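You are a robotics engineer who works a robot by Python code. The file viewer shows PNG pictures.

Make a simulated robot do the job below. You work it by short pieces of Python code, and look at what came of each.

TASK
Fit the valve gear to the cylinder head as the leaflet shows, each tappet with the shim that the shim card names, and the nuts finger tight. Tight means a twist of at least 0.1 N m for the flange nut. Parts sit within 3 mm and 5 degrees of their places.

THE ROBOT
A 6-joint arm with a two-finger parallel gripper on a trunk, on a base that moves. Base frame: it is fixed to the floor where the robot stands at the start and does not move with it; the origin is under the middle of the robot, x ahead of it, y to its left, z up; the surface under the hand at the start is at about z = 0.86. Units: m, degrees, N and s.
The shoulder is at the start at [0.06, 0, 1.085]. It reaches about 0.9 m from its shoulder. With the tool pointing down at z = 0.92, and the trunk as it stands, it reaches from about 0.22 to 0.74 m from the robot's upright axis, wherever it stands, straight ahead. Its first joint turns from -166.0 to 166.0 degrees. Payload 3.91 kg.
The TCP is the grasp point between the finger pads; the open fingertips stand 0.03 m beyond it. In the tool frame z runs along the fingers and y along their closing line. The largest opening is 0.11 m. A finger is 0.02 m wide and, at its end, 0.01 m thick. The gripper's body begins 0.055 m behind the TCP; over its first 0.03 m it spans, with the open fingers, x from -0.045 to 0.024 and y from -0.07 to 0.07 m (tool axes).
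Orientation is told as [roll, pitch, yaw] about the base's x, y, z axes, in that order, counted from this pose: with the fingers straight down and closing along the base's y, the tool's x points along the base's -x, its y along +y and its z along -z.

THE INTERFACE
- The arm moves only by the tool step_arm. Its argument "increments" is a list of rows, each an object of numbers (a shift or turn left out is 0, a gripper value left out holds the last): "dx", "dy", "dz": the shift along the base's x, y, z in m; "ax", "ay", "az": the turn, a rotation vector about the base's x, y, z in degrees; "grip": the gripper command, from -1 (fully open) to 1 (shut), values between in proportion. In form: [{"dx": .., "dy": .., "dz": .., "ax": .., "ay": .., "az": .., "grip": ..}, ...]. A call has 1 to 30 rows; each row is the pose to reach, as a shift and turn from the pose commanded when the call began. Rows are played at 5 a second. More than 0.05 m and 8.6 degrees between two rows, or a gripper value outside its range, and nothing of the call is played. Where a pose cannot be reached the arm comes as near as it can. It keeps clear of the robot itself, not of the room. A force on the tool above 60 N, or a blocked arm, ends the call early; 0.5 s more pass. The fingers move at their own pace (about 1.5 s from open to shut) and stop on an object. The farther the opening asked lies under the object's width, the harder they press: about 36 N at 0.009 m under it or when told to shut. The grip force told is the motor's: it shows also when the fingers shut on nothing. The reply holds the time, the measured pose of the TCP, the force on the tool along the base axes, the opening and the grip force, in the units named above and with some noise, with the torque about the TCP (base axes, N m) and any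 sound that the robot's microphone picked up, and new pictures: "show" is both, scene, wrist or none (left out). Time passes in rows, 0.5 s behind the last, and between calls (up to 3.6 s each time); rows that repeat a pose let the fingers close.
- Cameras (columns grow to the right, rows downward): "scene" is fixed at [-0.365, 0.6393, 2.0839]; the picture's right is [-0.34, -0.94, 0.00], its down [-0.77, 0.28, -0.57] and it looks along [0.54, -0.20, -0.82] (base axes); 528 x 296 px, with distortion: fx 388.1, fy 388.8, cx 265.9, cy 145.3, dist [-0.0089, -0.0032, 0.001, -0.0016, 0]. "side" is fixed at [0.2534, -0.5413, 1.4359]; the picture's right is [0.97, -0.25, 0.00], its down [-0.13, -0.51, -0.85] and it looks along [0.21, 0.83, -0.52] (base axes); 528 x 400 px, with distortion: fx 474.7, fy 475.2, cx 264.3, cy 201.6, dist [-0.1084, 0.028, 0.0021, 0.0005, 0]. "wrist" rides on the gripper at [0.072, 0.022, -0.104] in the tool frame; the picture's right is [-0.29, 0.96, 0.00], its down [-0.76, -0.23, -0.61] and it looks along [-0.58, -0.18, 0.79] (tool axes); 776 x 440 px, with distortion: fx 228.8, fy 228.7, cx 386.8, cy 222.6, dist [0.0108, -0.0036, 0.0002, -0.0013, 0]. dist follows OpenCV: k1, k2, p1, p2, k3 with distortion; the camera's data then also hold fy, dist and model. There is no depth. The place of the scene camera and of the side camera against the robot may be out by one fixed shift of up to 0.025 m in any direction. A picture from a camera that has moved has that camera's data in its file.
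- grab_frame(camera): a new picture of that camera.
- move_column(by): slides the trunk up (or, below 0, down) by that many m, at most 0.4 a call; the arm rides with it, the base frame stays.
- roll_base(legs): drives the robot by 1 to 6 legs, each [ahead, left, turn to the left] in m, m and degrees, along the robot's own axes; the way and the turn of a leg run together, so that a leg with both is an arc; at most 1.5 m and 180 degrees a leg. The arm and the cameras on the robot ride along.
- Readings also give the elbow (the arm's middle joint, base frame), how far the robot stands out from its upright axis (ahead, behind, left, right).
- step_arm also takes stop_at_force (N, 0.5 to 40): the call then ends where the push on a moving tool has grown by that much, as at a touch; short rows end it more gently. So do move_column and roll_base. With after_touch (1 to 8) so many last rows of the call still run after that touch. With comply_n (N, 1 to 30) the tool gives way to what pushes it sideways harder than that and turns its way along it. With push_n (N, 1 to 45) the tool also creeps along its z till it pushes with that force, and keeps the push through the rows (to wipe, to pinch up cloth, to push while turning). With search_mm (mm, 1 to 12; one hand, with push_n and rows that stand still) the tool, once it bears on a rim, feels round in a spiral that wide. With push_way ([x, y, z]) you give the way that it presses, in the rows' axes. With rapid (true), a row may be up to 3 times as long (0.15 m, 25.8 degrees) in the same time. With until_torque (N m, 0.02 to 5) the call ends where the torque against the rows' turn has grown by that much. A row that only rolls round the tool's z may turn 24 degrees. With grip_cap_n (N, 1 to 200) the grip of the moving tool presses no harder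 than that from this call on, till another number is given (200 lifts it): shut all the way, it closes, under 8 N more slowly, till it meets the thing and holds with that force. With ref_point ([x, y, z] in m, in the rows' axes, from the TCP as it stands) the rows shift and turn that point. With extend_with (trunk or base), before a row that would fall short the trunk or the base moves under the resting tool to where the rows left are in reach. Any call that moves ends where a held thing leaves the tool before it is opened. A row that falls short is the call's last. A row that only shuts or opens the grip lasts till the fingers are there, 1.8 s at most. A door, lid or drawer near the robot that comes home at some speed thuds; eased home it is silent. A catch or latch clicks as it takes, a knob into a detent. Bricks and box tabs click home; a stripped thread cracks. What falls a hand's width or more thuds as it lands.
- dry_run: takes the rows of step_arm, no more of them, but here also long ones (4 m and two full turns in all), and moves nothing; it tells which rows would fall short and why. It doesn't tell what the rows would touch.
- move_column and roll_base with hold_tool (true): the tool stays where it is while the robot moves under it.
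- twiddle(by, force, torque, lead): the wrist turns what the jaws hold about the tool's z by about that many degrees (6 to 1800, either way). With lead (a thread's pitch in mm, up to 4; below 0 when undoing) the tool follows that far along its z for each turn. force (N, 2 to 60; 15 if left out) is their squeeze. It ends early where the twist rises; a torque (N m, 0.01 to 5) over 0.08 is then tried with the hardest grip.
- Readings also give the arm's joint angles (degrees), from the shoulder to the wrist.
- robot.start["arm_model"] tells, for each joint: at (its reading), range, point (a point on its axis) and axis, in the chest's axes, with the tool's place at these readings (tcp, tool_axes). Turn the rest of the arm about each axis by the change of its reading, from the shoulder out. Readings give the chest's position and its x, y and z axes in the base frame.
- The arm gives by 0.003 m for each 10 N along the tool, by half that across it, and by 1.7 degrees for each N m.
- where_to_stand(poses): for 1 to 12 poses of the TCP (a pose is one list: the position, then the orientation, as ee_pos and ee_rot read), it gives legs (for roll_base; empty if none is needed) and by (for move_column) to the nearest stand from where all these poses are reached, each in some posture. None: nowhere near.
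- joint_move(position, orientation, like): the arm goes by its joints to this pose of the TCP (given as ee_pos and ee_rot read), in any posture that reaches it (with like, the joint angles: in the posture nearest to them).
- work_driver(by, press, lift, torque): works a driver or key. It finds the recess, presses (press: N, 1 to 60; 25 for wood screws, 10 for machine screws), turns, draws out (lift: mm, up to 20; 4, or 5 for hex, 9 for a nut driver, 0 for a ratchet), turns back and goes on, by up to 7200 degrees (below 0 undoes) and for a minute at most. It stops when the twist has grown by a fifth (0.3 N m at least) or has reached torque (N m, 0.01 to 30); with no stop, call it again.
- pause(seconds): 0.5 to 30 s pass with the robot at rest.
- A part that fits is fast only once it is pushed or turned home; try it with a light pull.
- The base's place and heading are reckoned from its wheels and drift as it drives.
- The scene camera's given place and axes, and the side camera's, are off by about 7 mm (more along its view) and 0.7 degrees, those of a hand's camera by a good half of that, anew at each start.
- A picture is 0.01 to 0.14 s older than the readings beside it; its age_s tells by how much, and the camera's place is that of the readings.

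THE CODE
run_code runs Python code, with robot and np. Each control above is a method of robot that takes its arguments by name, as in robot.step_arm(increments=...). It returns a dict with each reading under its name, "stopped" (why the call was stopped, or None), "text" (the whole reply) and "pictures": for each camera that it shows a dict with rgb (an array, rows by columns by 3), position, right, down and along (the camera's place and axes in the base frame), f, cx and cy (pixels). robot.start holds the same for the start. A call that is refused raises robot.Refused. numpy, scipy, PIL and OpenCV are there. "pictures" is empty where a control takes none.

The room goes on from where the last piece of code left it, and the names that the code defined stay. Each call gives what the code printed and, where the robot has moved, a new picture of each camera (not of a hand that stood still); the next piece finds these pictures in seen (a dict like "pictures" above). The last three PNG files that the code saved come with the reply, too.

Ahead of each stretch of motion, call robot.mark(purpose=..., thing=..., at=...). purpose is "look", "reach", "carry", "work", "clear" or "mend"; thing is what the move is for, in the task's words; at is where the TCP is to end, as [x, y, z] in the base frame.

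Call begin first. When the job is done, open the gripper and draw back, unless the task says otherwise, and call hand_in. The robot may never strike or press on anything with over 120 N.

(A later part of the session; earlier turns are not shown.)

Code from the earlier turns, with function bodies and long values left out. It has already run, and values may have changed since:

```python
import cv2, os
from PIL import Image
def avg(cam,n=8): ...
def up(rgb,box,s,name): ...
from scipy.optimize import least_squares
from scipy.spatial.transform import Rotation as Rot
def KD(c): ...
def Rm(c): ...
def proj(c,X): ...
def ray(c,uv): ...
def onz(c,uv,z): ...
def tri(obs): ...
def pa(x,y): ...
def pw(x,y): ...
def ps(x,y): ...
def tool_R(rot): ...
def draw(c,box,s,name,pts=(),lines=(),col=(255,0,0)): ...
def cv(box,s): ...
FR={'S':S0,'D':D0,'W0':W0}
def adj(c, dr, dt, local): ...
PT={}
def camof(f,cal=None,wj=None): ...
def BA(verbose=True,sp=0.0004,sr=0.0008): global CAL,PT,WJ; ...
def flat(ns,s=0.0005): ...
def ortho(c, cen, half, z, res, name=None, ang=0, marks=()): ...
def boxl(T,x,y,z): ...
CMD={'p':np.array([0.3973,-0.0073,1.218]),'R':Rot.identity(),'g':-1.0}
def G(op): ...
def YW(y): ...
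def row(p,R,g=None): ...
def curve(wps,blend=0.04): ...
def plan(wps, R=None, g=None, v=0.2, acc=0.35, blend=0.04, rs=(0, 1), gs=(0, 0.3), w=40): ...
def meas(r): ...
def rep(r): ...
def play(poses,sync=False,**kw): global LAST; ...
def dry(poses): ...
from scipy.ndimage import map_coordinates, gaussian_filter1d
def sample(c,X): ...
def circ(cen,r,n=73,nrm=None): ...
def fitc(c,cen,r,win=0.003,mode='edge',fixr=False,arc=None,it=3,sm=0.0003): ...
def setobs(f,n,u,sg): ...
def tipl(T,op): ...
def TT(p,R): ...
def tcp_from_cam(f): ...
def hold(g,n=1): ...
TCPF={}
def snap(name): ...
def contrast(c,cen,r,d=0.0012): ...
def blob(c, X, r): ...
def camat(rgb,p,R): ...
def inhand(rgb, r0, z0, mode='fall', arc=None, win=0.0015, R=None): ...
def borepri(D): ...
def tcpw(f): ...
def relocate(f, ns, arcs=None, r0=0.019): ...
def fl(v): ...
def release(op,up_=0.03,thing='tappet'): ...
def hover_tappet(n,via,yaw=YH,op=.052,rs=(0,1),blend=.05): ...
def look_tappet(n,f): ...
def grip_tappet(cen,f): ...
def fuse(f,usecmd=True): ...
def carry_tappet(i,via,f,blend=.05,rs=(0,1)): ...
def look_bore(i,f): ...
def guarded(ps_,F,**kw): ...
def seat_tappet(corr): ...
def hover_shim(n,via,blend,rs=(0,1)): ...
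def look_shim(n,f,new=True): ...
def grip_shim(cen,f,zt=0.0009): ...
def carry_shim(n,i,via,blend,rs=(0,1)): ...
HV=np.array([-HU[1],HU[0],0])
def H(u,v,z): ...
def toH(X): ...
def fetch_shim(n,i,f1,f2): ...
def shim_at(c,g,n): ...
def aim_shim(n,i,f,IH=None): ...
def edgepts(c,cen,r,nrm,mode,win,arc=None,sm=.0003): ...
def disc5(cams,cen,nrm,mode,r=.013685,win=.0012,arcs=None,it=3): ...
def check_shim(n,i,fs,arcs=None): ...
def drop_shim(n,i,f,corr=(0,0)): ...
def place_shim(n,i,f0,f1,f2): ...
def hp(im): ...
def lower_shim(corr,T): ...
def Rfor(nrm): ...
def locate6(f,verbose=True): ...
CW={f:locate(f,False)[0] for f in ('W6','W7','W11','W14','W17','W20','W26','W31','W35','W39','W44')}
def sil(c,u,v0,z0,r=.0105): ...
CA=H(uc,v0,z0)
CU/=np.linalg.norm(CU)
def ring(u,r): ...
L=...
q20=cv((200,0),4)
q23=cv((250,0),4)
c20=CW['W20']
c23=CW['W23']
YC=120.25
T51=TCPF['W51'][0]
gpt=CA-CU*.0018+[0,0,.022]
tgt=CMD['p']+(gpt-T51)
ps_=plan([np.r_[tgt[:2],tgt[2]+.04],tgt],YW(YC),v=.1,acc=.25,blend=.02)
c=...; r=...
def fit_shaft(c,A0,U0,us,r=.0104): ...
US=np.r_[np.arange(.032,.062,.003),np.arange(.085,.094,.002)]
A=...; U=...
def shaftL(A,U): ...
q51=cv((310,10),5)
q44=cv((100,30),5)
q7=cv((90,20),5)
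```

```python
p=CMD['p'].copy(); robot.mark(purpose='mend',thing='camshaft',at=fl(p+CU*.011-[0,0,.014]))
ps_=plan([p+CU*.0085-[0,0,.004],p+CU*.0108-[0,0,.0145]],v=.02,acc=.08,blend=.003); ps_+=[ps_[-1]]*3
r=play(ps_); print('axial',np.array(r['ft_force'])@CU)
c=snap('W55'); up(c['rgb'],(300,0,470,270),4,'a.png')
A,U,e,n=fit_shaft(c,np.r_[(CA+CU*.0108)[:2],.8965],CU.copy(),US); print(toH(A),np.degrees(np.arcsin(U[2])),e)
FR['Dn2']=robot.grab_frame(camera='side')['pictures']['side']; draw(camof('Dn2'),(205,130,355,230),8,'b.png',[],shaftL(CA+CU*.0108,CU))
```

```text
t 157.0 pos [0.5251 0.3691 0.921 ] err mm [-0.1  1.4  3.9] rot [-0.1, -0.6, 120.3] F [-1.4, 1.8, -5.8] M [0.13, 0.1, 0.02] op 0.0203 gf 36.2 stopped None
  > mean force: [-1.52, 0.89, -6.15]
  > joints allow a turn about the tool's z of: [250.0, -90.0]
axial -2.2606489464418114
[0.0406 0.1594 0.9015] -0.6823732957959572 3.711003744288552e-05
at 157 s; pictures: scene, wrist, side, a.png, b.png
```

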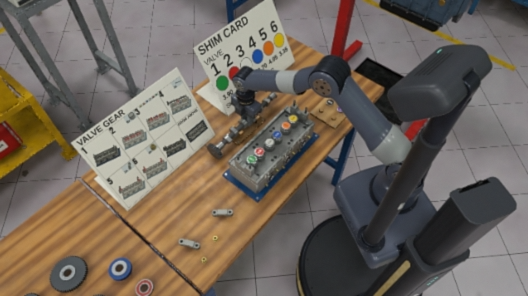

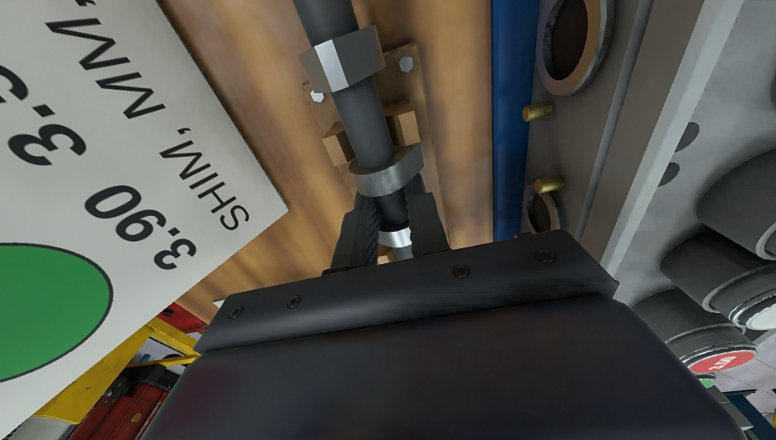

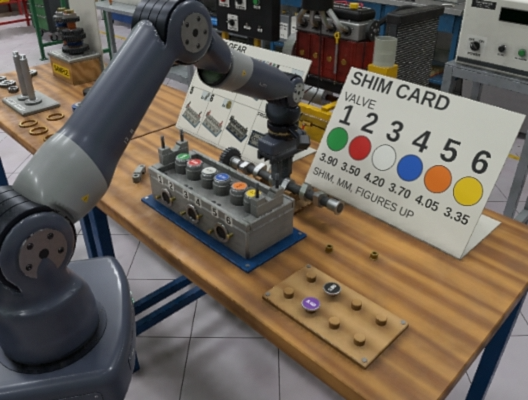

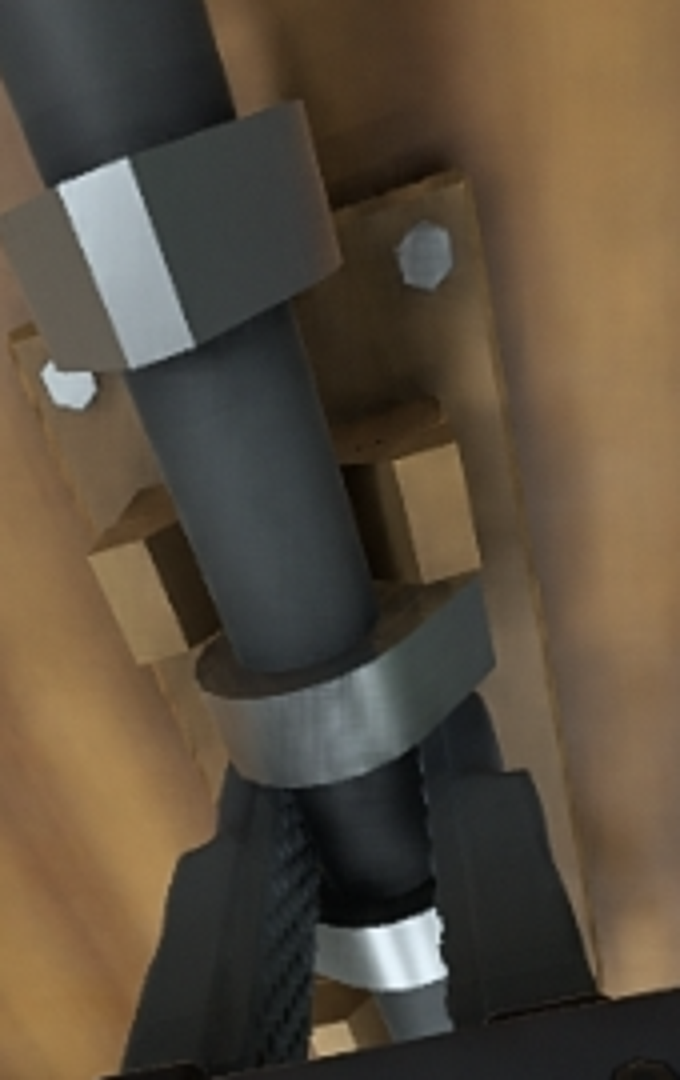

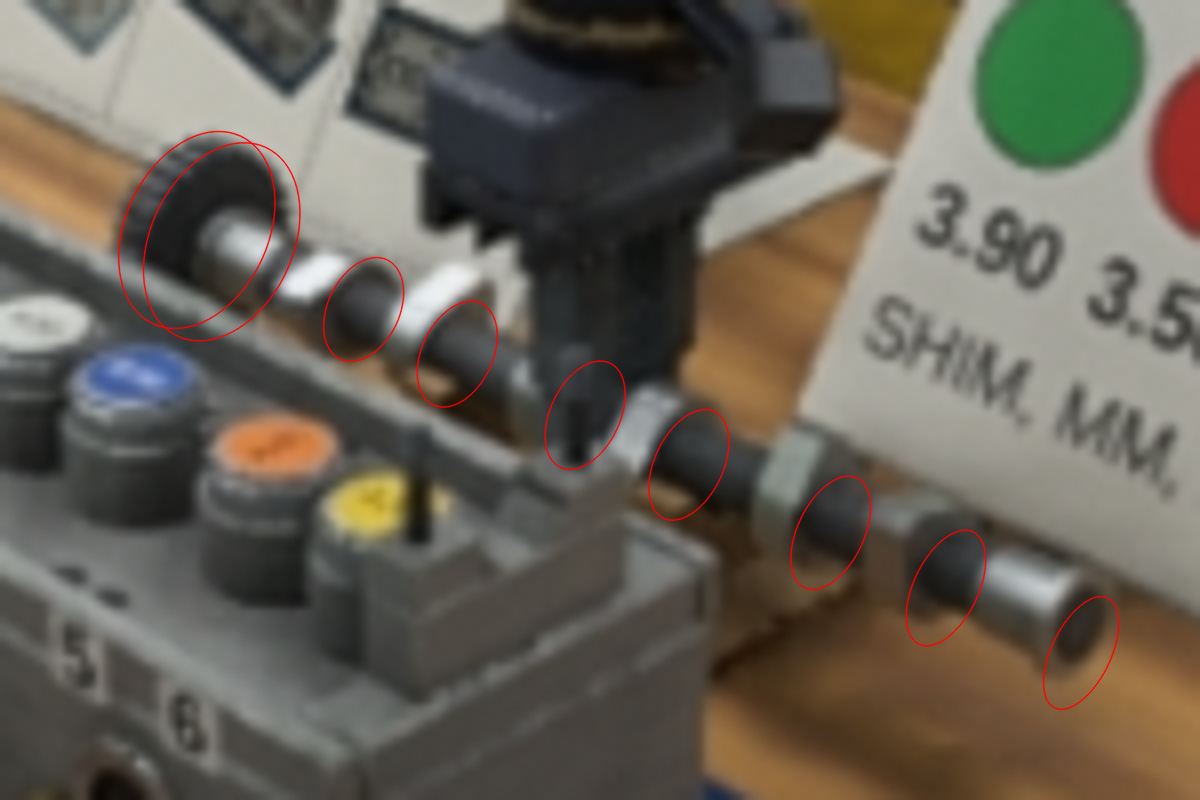

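```python
p=CMD['p'].copy()
ps_=[(p-[0,0,d]+CU*.0003,CMD['R'],None) for d in (.001,.002,.0028,.0028)]+[(p-[0,0,.0028]+CU*.0003,CMD['R'],G(.026)),(p-[0,0,.0028]+CU*.0003,CMD['R'],G(.036))]
r=play(ps_)
c=snap('W56'); 
# rest's landmarks from the earlier hover
q51=cv((310,10),5); q44=cv((100,30),5)
RB=[tri([(CW['W51'],q51(398,165)),(CW['W44'],q44(816,594))])[0]]; RB.append(onz(CW['W51'],q51(83,284),RB[0][2])); print(RB)
for f in ('W52','W56'):
    c=camof(f); print(f,[((blob(c,X,.005)-X)@np.array([CU,HV]).T*1e3).round(2) for X in RB])
    im=ortho(c,CA,(.11,.04),.8965,.00015,ang=YC-90)
    for u in (-39.2,-27.5,-13.5,13.5,27.5,38.9,55.1,66.7,80.7): cv2.line(im,(int(733+u/.15),0),(int(733+u/.15),533),(255,0,0),1)
    Image.fromarray(im).save('a.png' if f=='W52' else 'b.png')
up(c['rgb'],(300,0,470,270),4,'c.png')
```

```text
t 159.0 pos [0.5256 0.369  0.9151] err mm [0.2 1.5 0.8] rot [0.1, -0.1, 120.3] F [-1.1, 0.3, -0.1] M [0.03, 0.0, -0.01] op 0.0364 gf 0.0 stopped None
  > mean force: [-1.05, -0.37, 1.29]
  > joints allow a turn about the tool's z of: [250.0, -90.0]
[array([0.5343, 0.3002, 0.8668]), array([0.5815, 0.3277, 0.8668])]
W52 [array([ 0.11, -1.14]), array([0.15, 0.1 ])]
W56 [array([-0.4, -1.3]), array([-0.65, -0.4 ])]
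at 159 s; pictures: scene, wrist, side, a.png, b.png, c.png
```

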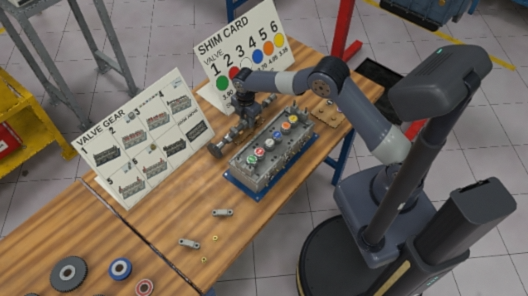

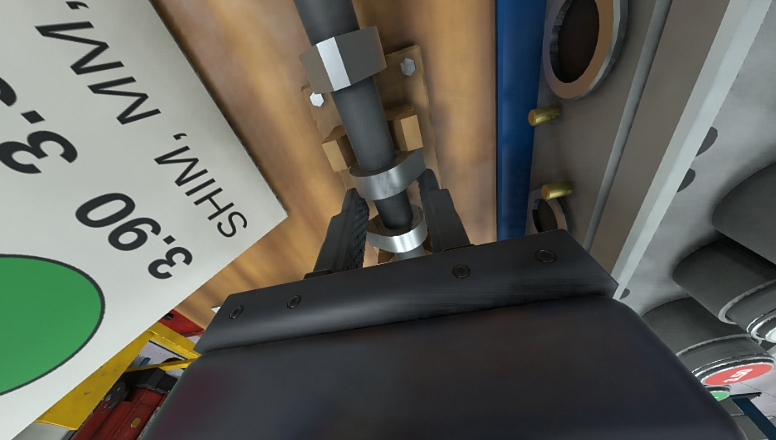

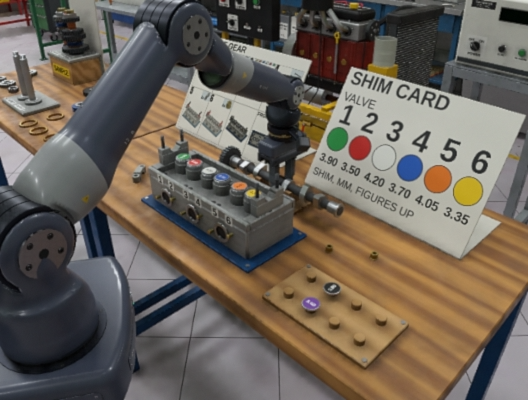

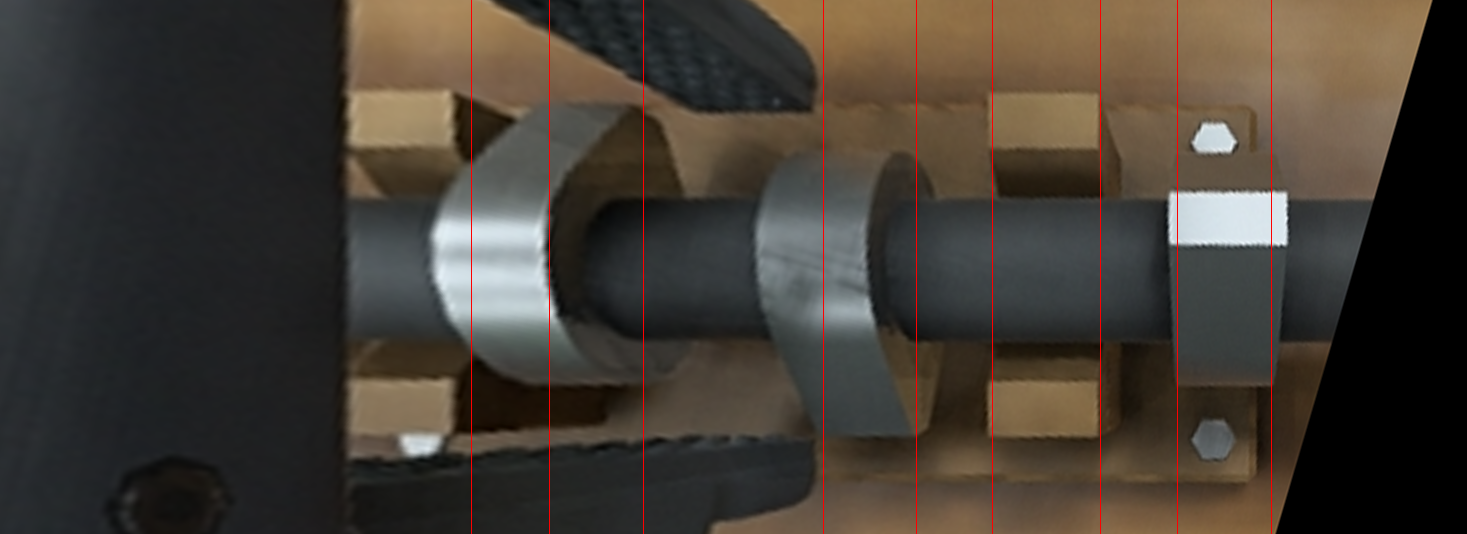

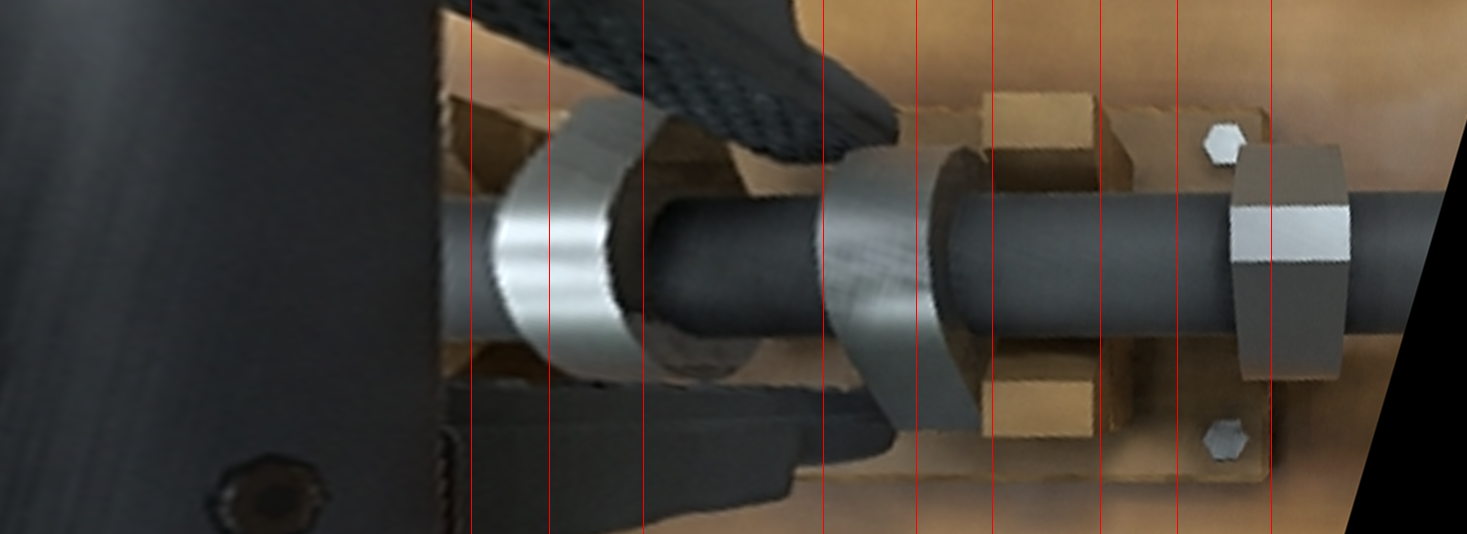

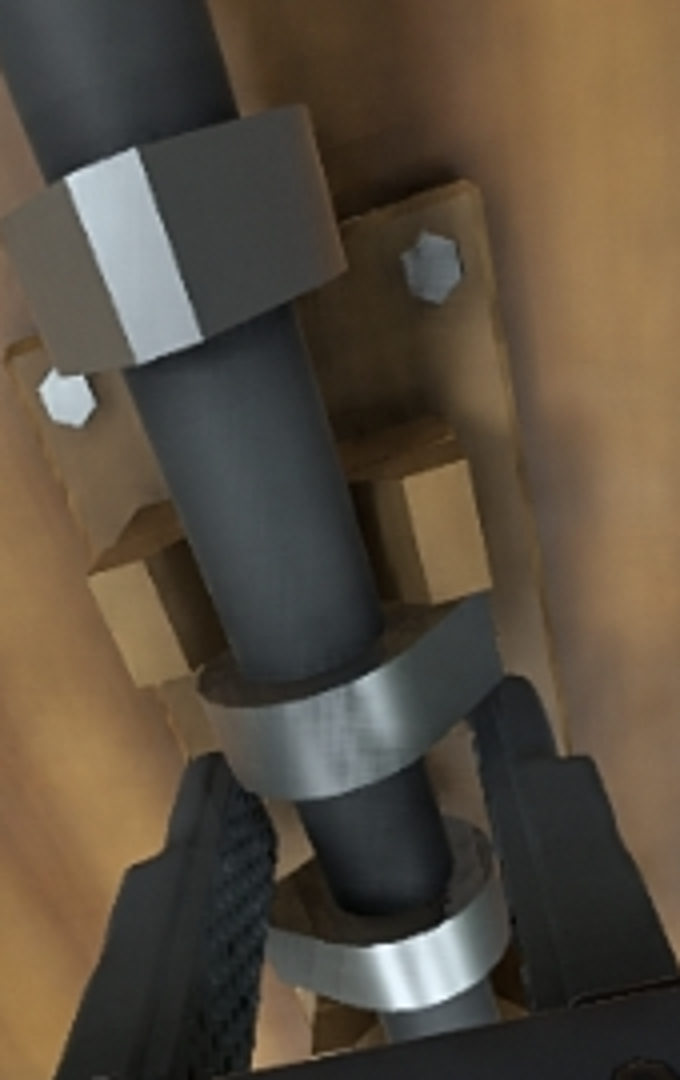

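```python
Rp=Rot.from_rotvec(CU*np.radians(4))*YW(YC); upv=Rot.from_rotvec(CU*np.radians(4)).apply([0,0,1.])
gp2=CA+CU*(-.0279)+upv*.022
err=(TCPF['W56'][0]+CU*.0005)-CMD['p']; err[2]=.0009; print(err)
robot.mark(purpose='mend',thing='camshaft',at=fl(gp2))
p=CMD['p'].copy()
ps_=[(p+[0,0,.001],CMD['R'],G(.062))]*2+[(a,b,None) for a,b,_ in plan([gp2-err],Rp,v=.06,acc=.15)]
r=play(ps_)
c=snap('W57')
im=ortho(c,CA,(.11,.04),.8965,.00015,ang=YC-90)
for u in (-39.2,-27.5+10.6,-13.5+10.6,13.5+10.6,27.5+10.6,38.9,55.1): cv2.line(im,(int(733+u/.15),0),(int(733+u/.15),533),(255,0,0),1)
Image.fromarray(im).save('a.png')
T=TCPF['W57'][0]; print((T-CA)@CU,(T-CA)@HV,(T-CA)[2],(c['position']-CA)@CU)
CA2=CA+CU*.0106
L2=[circ(CA2+CU*(u+s_*.007),.0168,nrm=CU) for u in(-.0737,-.0205,.0205) for s_ in(-1,1)]
draw(c,(300,0,480,270),4,'b.png',[],L2+tipl(TT(*TCPF['W57']),.021))
```

```text
[ 0.0005 -0.0003  0.0009]
t 160.9 pos [0.5059 0.3995 0.9181] err mm [1.  0.2 0.5] rot [-3.7, -0.1, 120.3] F [-0.8, 0.2, -0.5] M [-0.02, -0.01, 0.0] op 0.0623 gf 0.1 stopped None
  > joints allow a turn about the tool's z of: [250.0, -90.0]
-0.028335012601703184 -0.0015727695923876454 0.022216281700601637 0.045302449441413435
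at 161 s; pictures: scene, wrist, side, a.png, b.png
```

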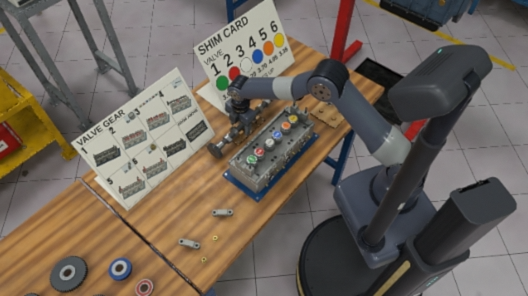

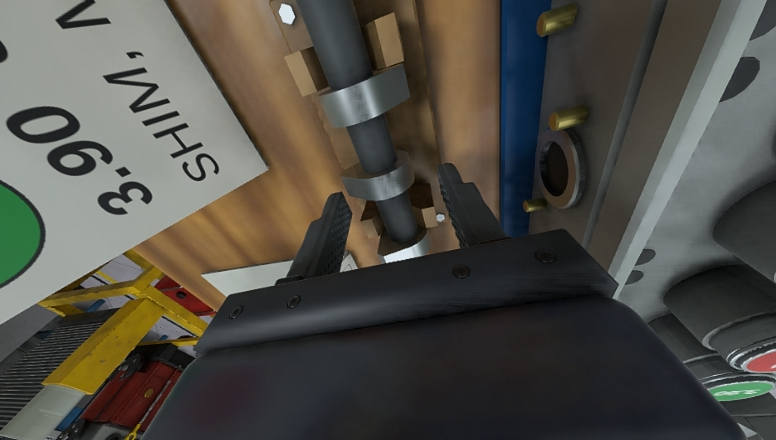

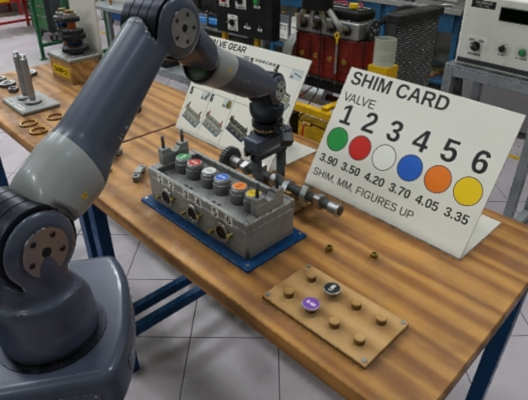

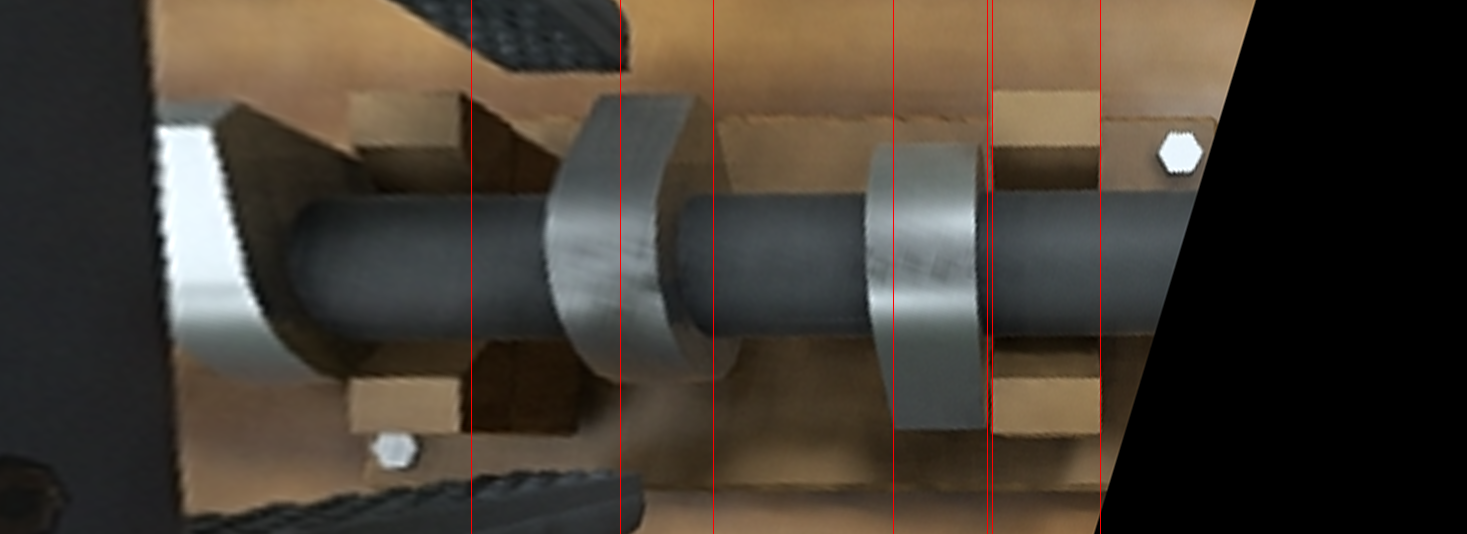

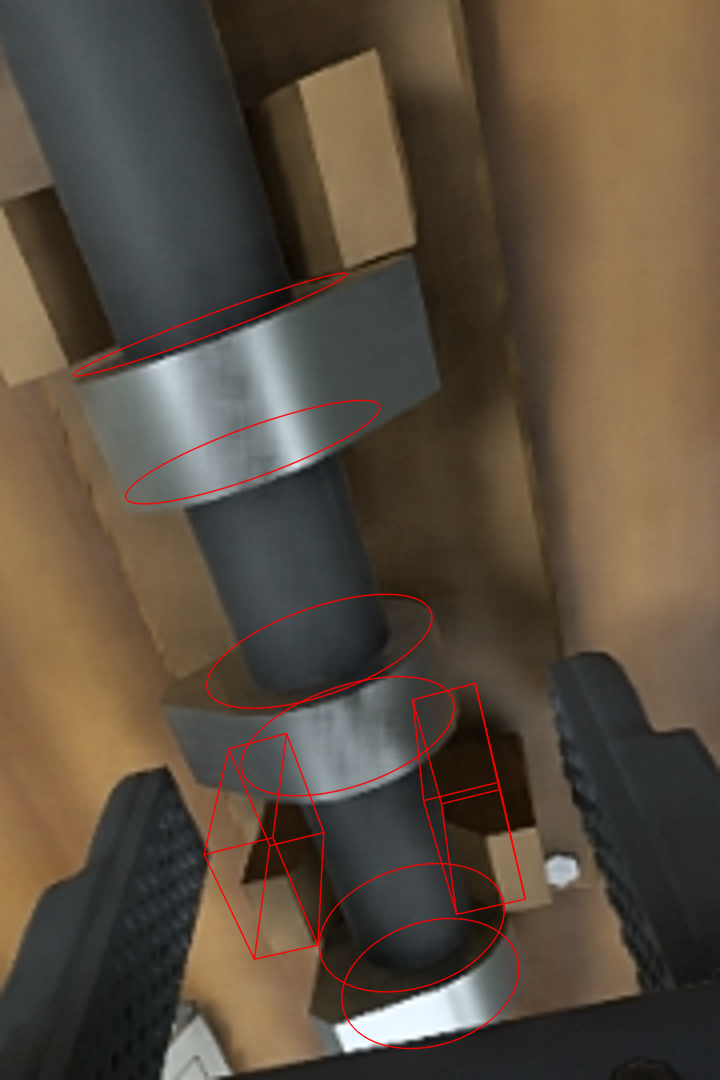

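```python
r=play([(CMD['p'].copy(),CMD['R'],G(.03)),(CMD['p'].copy(),CMD['R'],1.0)])
if .018<r['opening']<.023:
    c=snap('W58')
    robot.mark(purpose='carry',thing='camshaft',at=fl(H(-.039,0,1.008)))
    p=CMD['p']; r=play(plan([p+[0,0,.02]],v=.04,acc=.08)+[(p+[0,0,.02],CMD['R'],None)]*2)
    c=snap('W59'); print('M_V',np.array(r['moment'])@HV)
    up(np.hstack([FR['W58']['rgb'][0:270,300:470],c['rgb'][0:270,300:470]]),(0,0,340,270),4,'a.png')
    FR['Dn2']=robot.grab_frame(camera='side')['pictures']['side']; draw(camof('Dn2'),(205,120,355,220),8,'b.png',[],shaftL(CA2+[0,0,.02],CU))
```

```text
t 162.1 pos [0.5055 0.3994 0.9179] err mm [0.6 0.1 0.3] rot [-4.0, 0.1, 120.1] F [-1.7, -0.8, 0.2] M [0.04, -0.01, -0.02] op 0.0507 gf 35.9 stopped None
  > mean force: [-0.62, -0.44, 0.1]
  > joints allow a turn about the tool's z of: [250.0, -90.0]
at 162 s; pictures: scene, wrist, side
```

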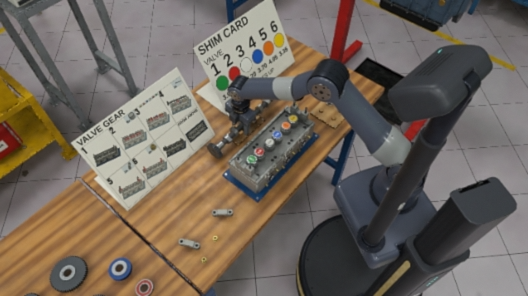

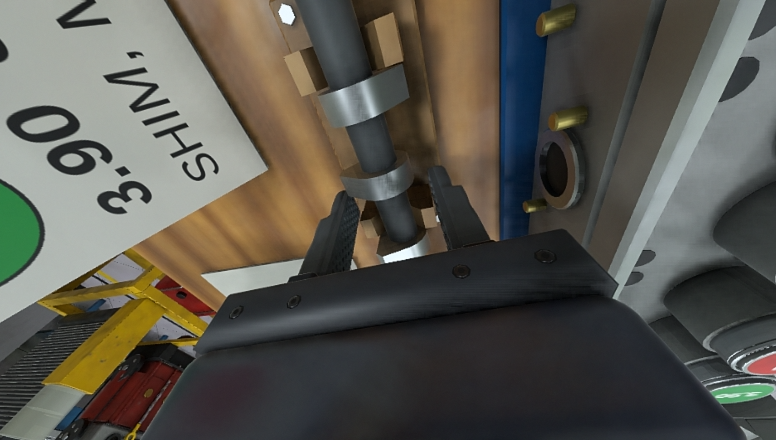

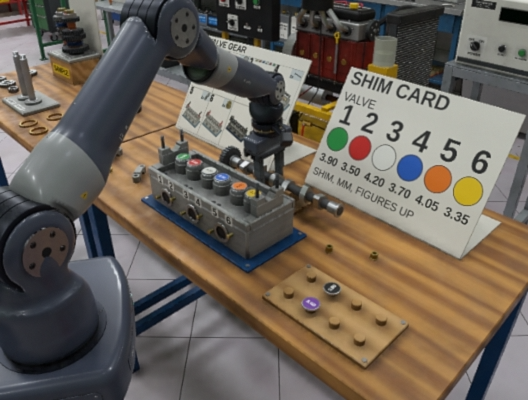

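```python
c=snap('W58')
blk=[np.array([CA+CU*u+HV*v+[0,0,z] for u,v,z in seg]) for sv in(-1,1) for seg in ([(-.0393,sv*.025,.002),(-.0393,sv*.025,-.03)],[(-.0393,sv*.0164,.002),(-.0393,sv*.025,.002),(-.0555,sv*.025,.002),(-.0555,sv*.0164,.002),(-.0393,sv*.0164,.002)])]
draw(c,(320,150,470,260),9,'a.png',[],blk+tipl(TT(*TCPF['W58']),.0507))
im=np.clip((c['rgb'].astype(float)/255)**.6*255,0,255).astype(np.uint8); up(im,(320,150,470,260),9,'b.png')
im=np.clip((FR['W57']['rgb'].astype(float)/255)**.6*255,0,255).astype(np.uint8); up(im,(320,150,470,260),9,'c.png')
```

```text
at 162 s; pictures: a.png, b.png, c.png
```

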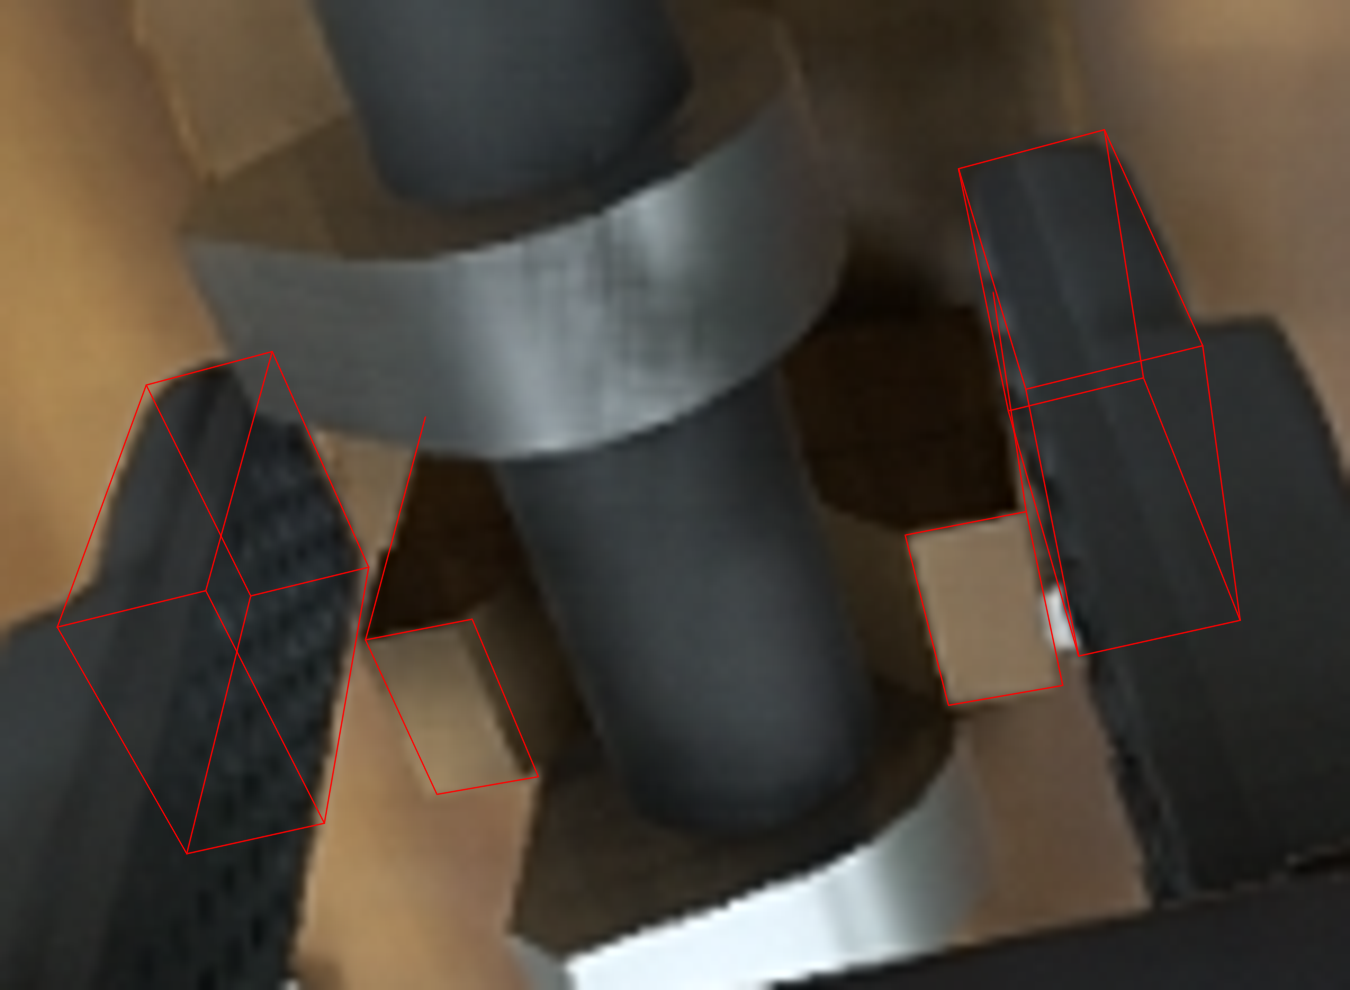

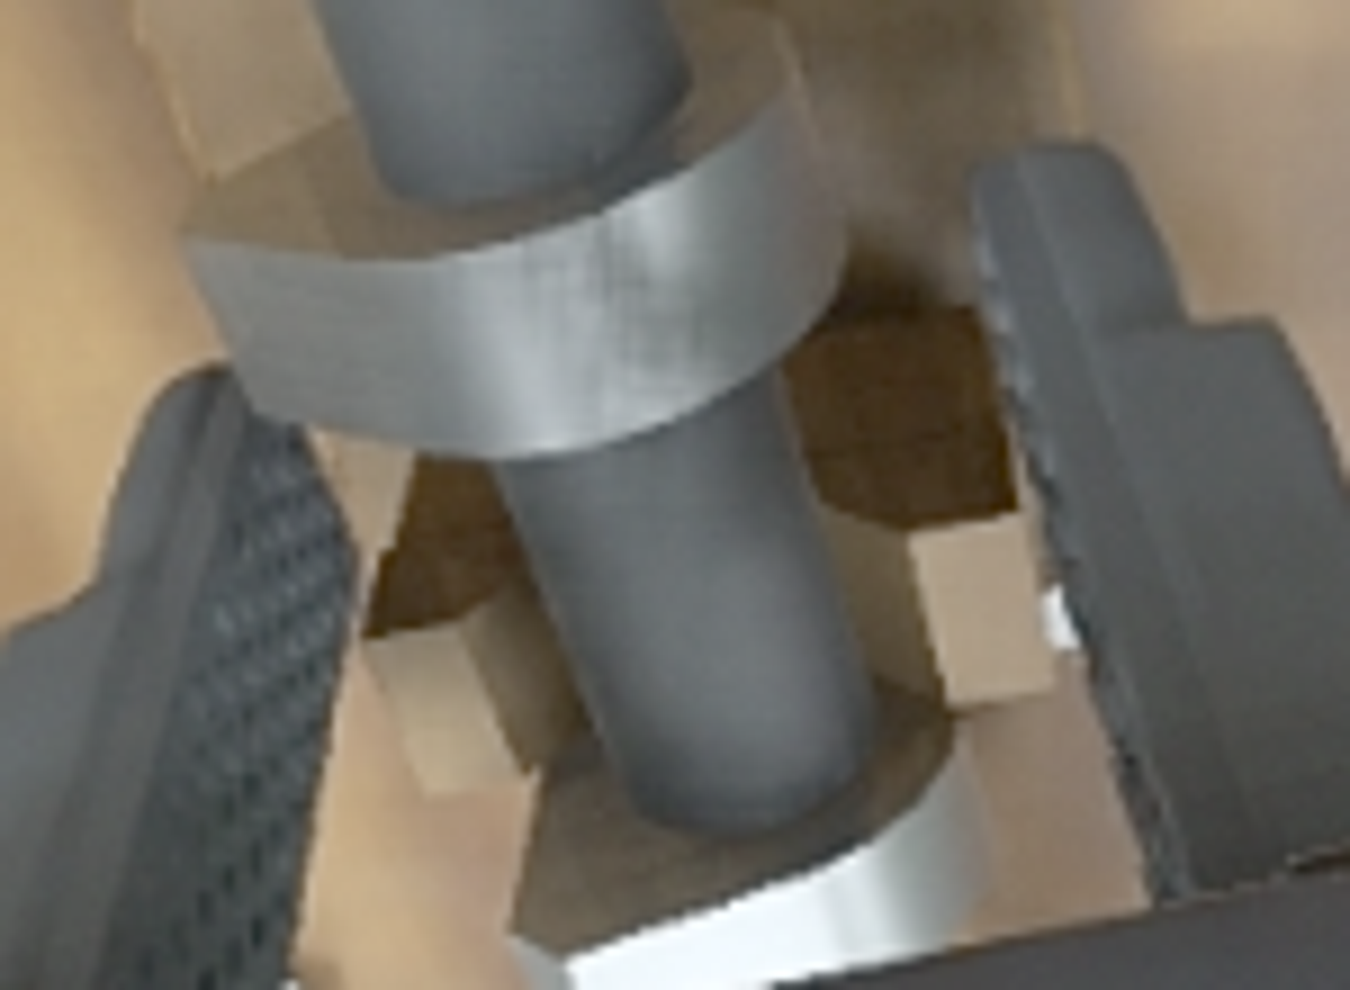

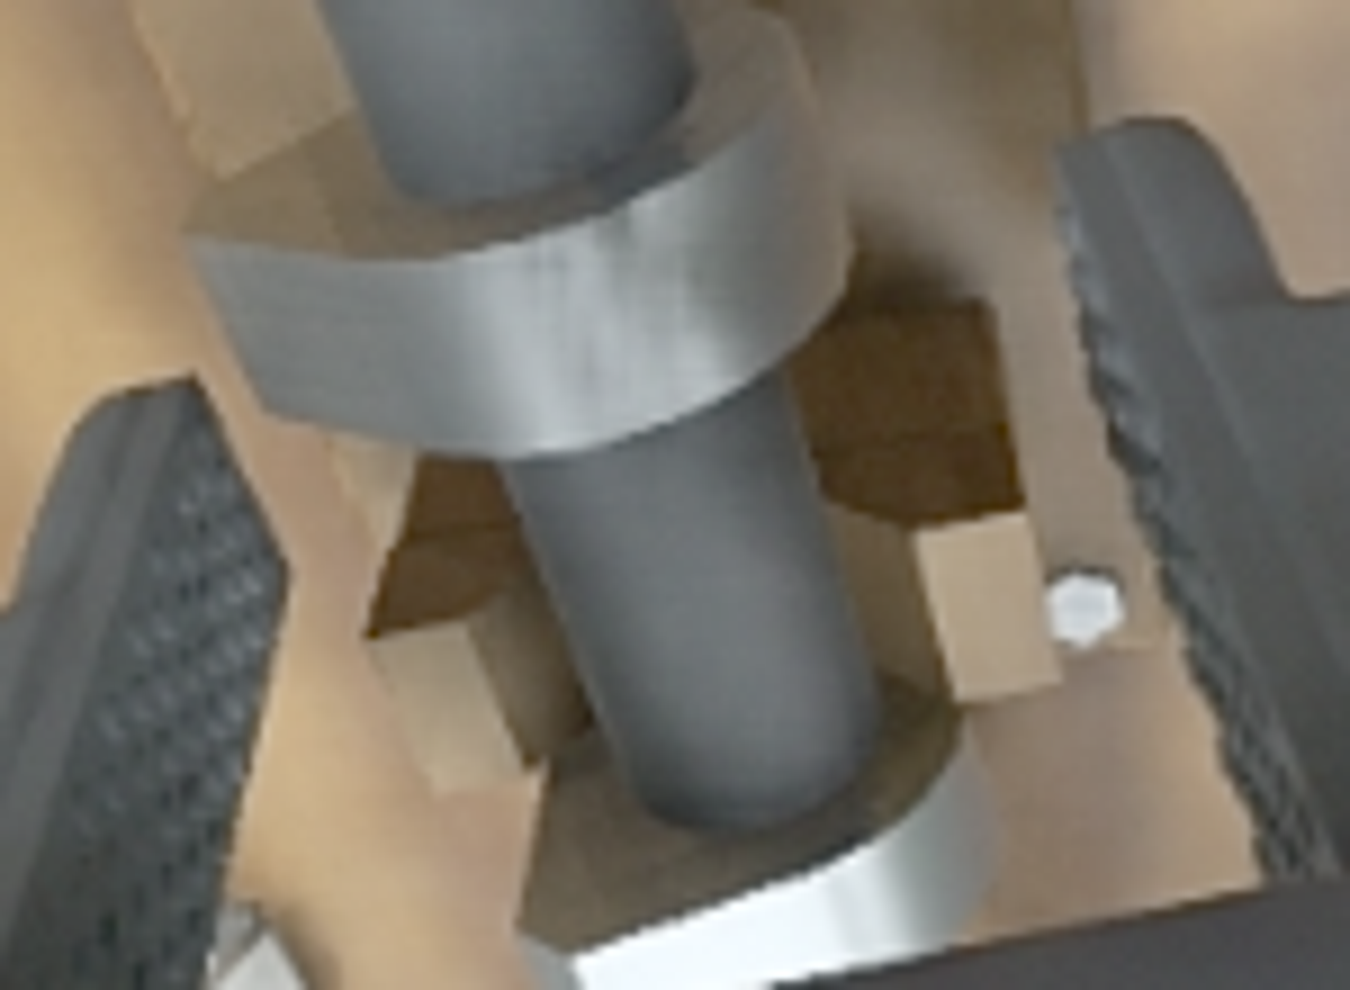

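```python
robot.mark(purpose='mend',thing='camshaft',at=fl(gp2+CU*.001))
p=CMD['p'].copy()
r=play([(p,CMD['R'],G(.054)),(p+CU*.0007,CMD['R'],G(.054)),(p+CU*.0013,CMD['R'],G(.054))])
r=play(hold(1.0,1)+hold(None,3),grip_cap_n=5)
c=snap('W59')
im=np.clip((c['rgb'].astype(float)/255)**.6*255,0,255).astype(np.uint8); up(im,(320,150,470,260),9,'b.png')
im=ortho(c,CA,(.11,.04),.8965,.00015,ang=YC-90)
for u in (-39.2,-27.5+10.6,-13.5+10.6,13.5+10.6,27.5+10.6,38.9,55.1): cv2.line(im,(int(733+u/.15),0),(int(733+u/.15),533),(255,0,0),1)
Image.fromarray(im).save('a.png'); print((TCPF['W59'][0]-CA)@CU)
```

```text
t 163.0 pos [0.5066 0.399  0.9182] err mm [1.  0.8 0.6] rot [-3.7, 0.1, 120.2] F [-0.2, 0.0, 0.1] M [0.02, 0.01, -0.03] op 0.0539 gf 0.1 stopped None
  > joints allow a turn about the tool's z of: [250.0, -90.0]
t 166.6 pos [0.5064 0.3988 0.9179] err mm [0.8 0.6 0.3] rot [-3.8, -0.3, 120.4] F [-1.8, 0.4, -0.2] M [-0.04, 0.03, 0.07] op 0.021 gf 5.8 stopped None
  > mean force: [-0.58, 0.03, 0.05]
  > joints allow a turn about the tool's z of: [250.0, -90.0]
-0.02689052398021027
at 167 s; pictures: scene, wrist, side, b.png, a.png
```

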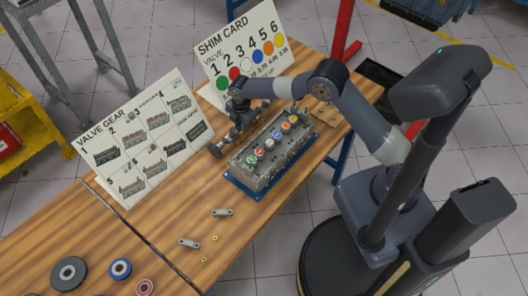

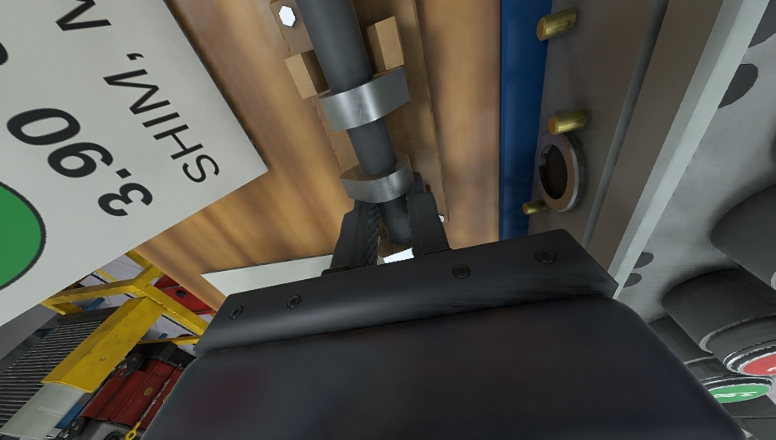

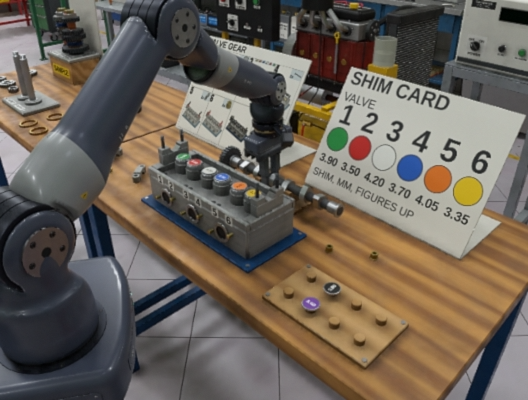

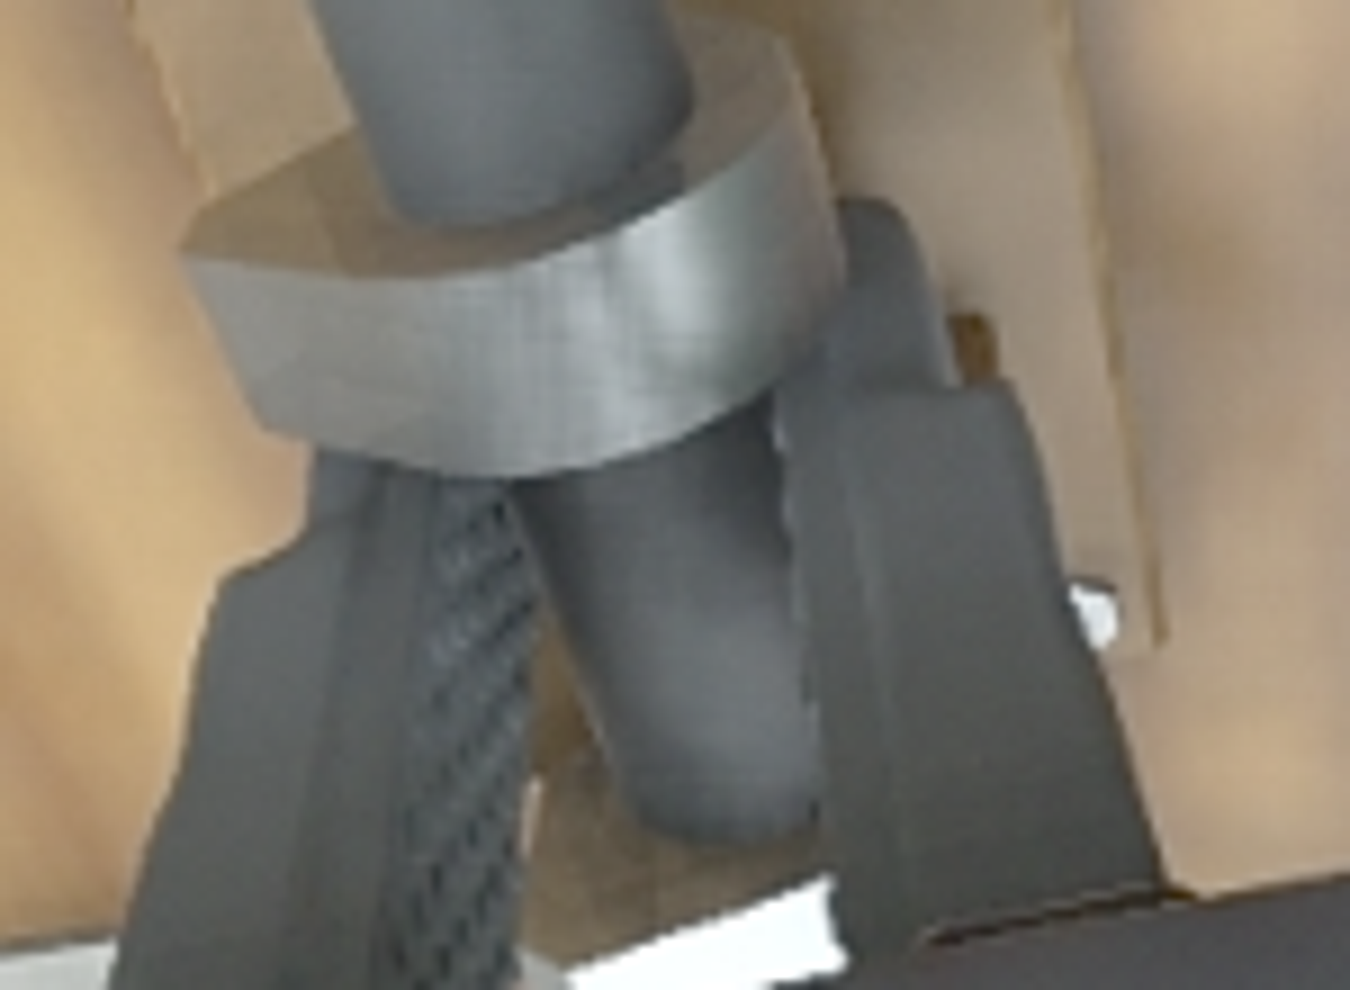

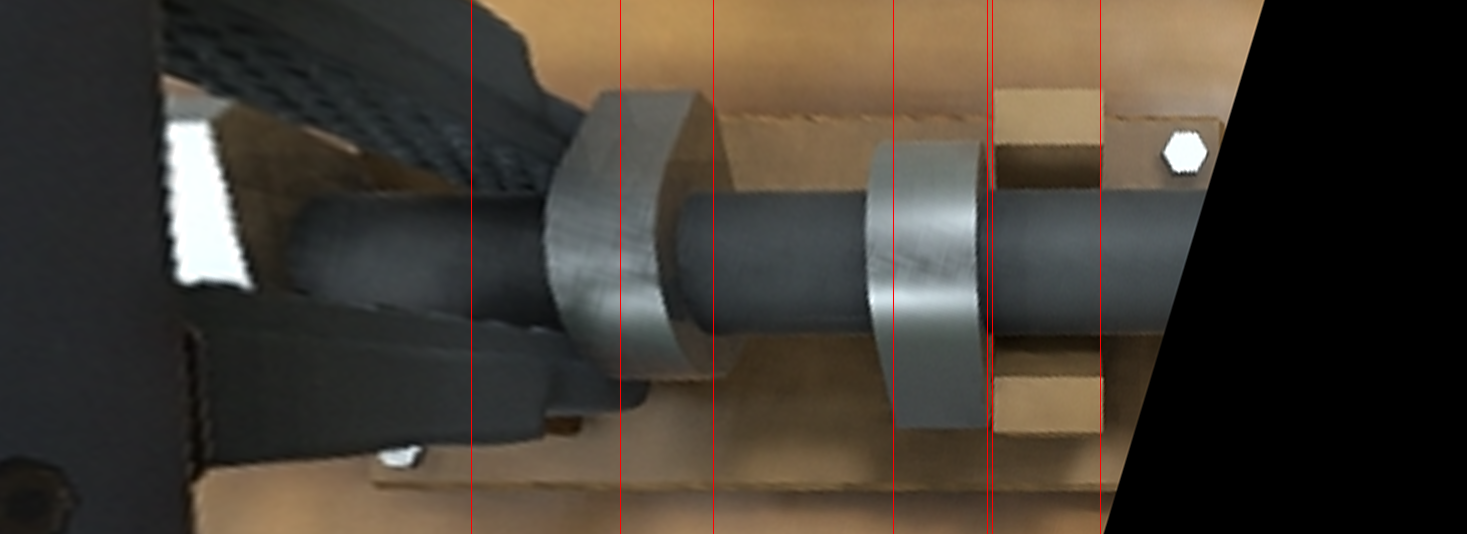

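```python
robot.mark(purpose='carry',thing='camshaft',at=fl(H(-.0375,0,1.008)))
p=CMD['p'].copy()
r=play(hold(1.0,2)+plan([p+[0,0,.022]],v=.04,acc=.08)+[(p+[0,0,.022],CMD['R'],None)]*2,grip_cap_n=200)
c=snap('W60'); print('M_V',np.array(r['moment'])@HV)
up(np.hstack([FR['W59']['rgb'][0:270,280:450],c['rgb'][0:270,280:450]]),(0,0,340,270),4,'a.png')
CA2=CA+CU*.0104
FR['Dn2']=robot.grab_frame(camera='side')['pictures']['side']; draw(camof('Dn2'),(205,120,355,220),8,'b.png',[],shaftL(CA2+[0,0,.022],CU))
```

```text
t 168.7 pos [0.5053 0.3983 0.9395] err mm [-0.3  0.1 -0.1] rot [-3.8, -0.2, 120.5] F [0.4, -0.6, -14.8] M [0.07, 0.08, 0.02] op 0.0206 gf 34.6 stopped None
  > mean force: [0.37, 0.09, -15.46]
  > joints allow a turn about the tool's z of: [250.0, -90.0]
M_V 0.10070011387808049
at 169 s; pictures: scene, wrist, side, a.png, b.png
```

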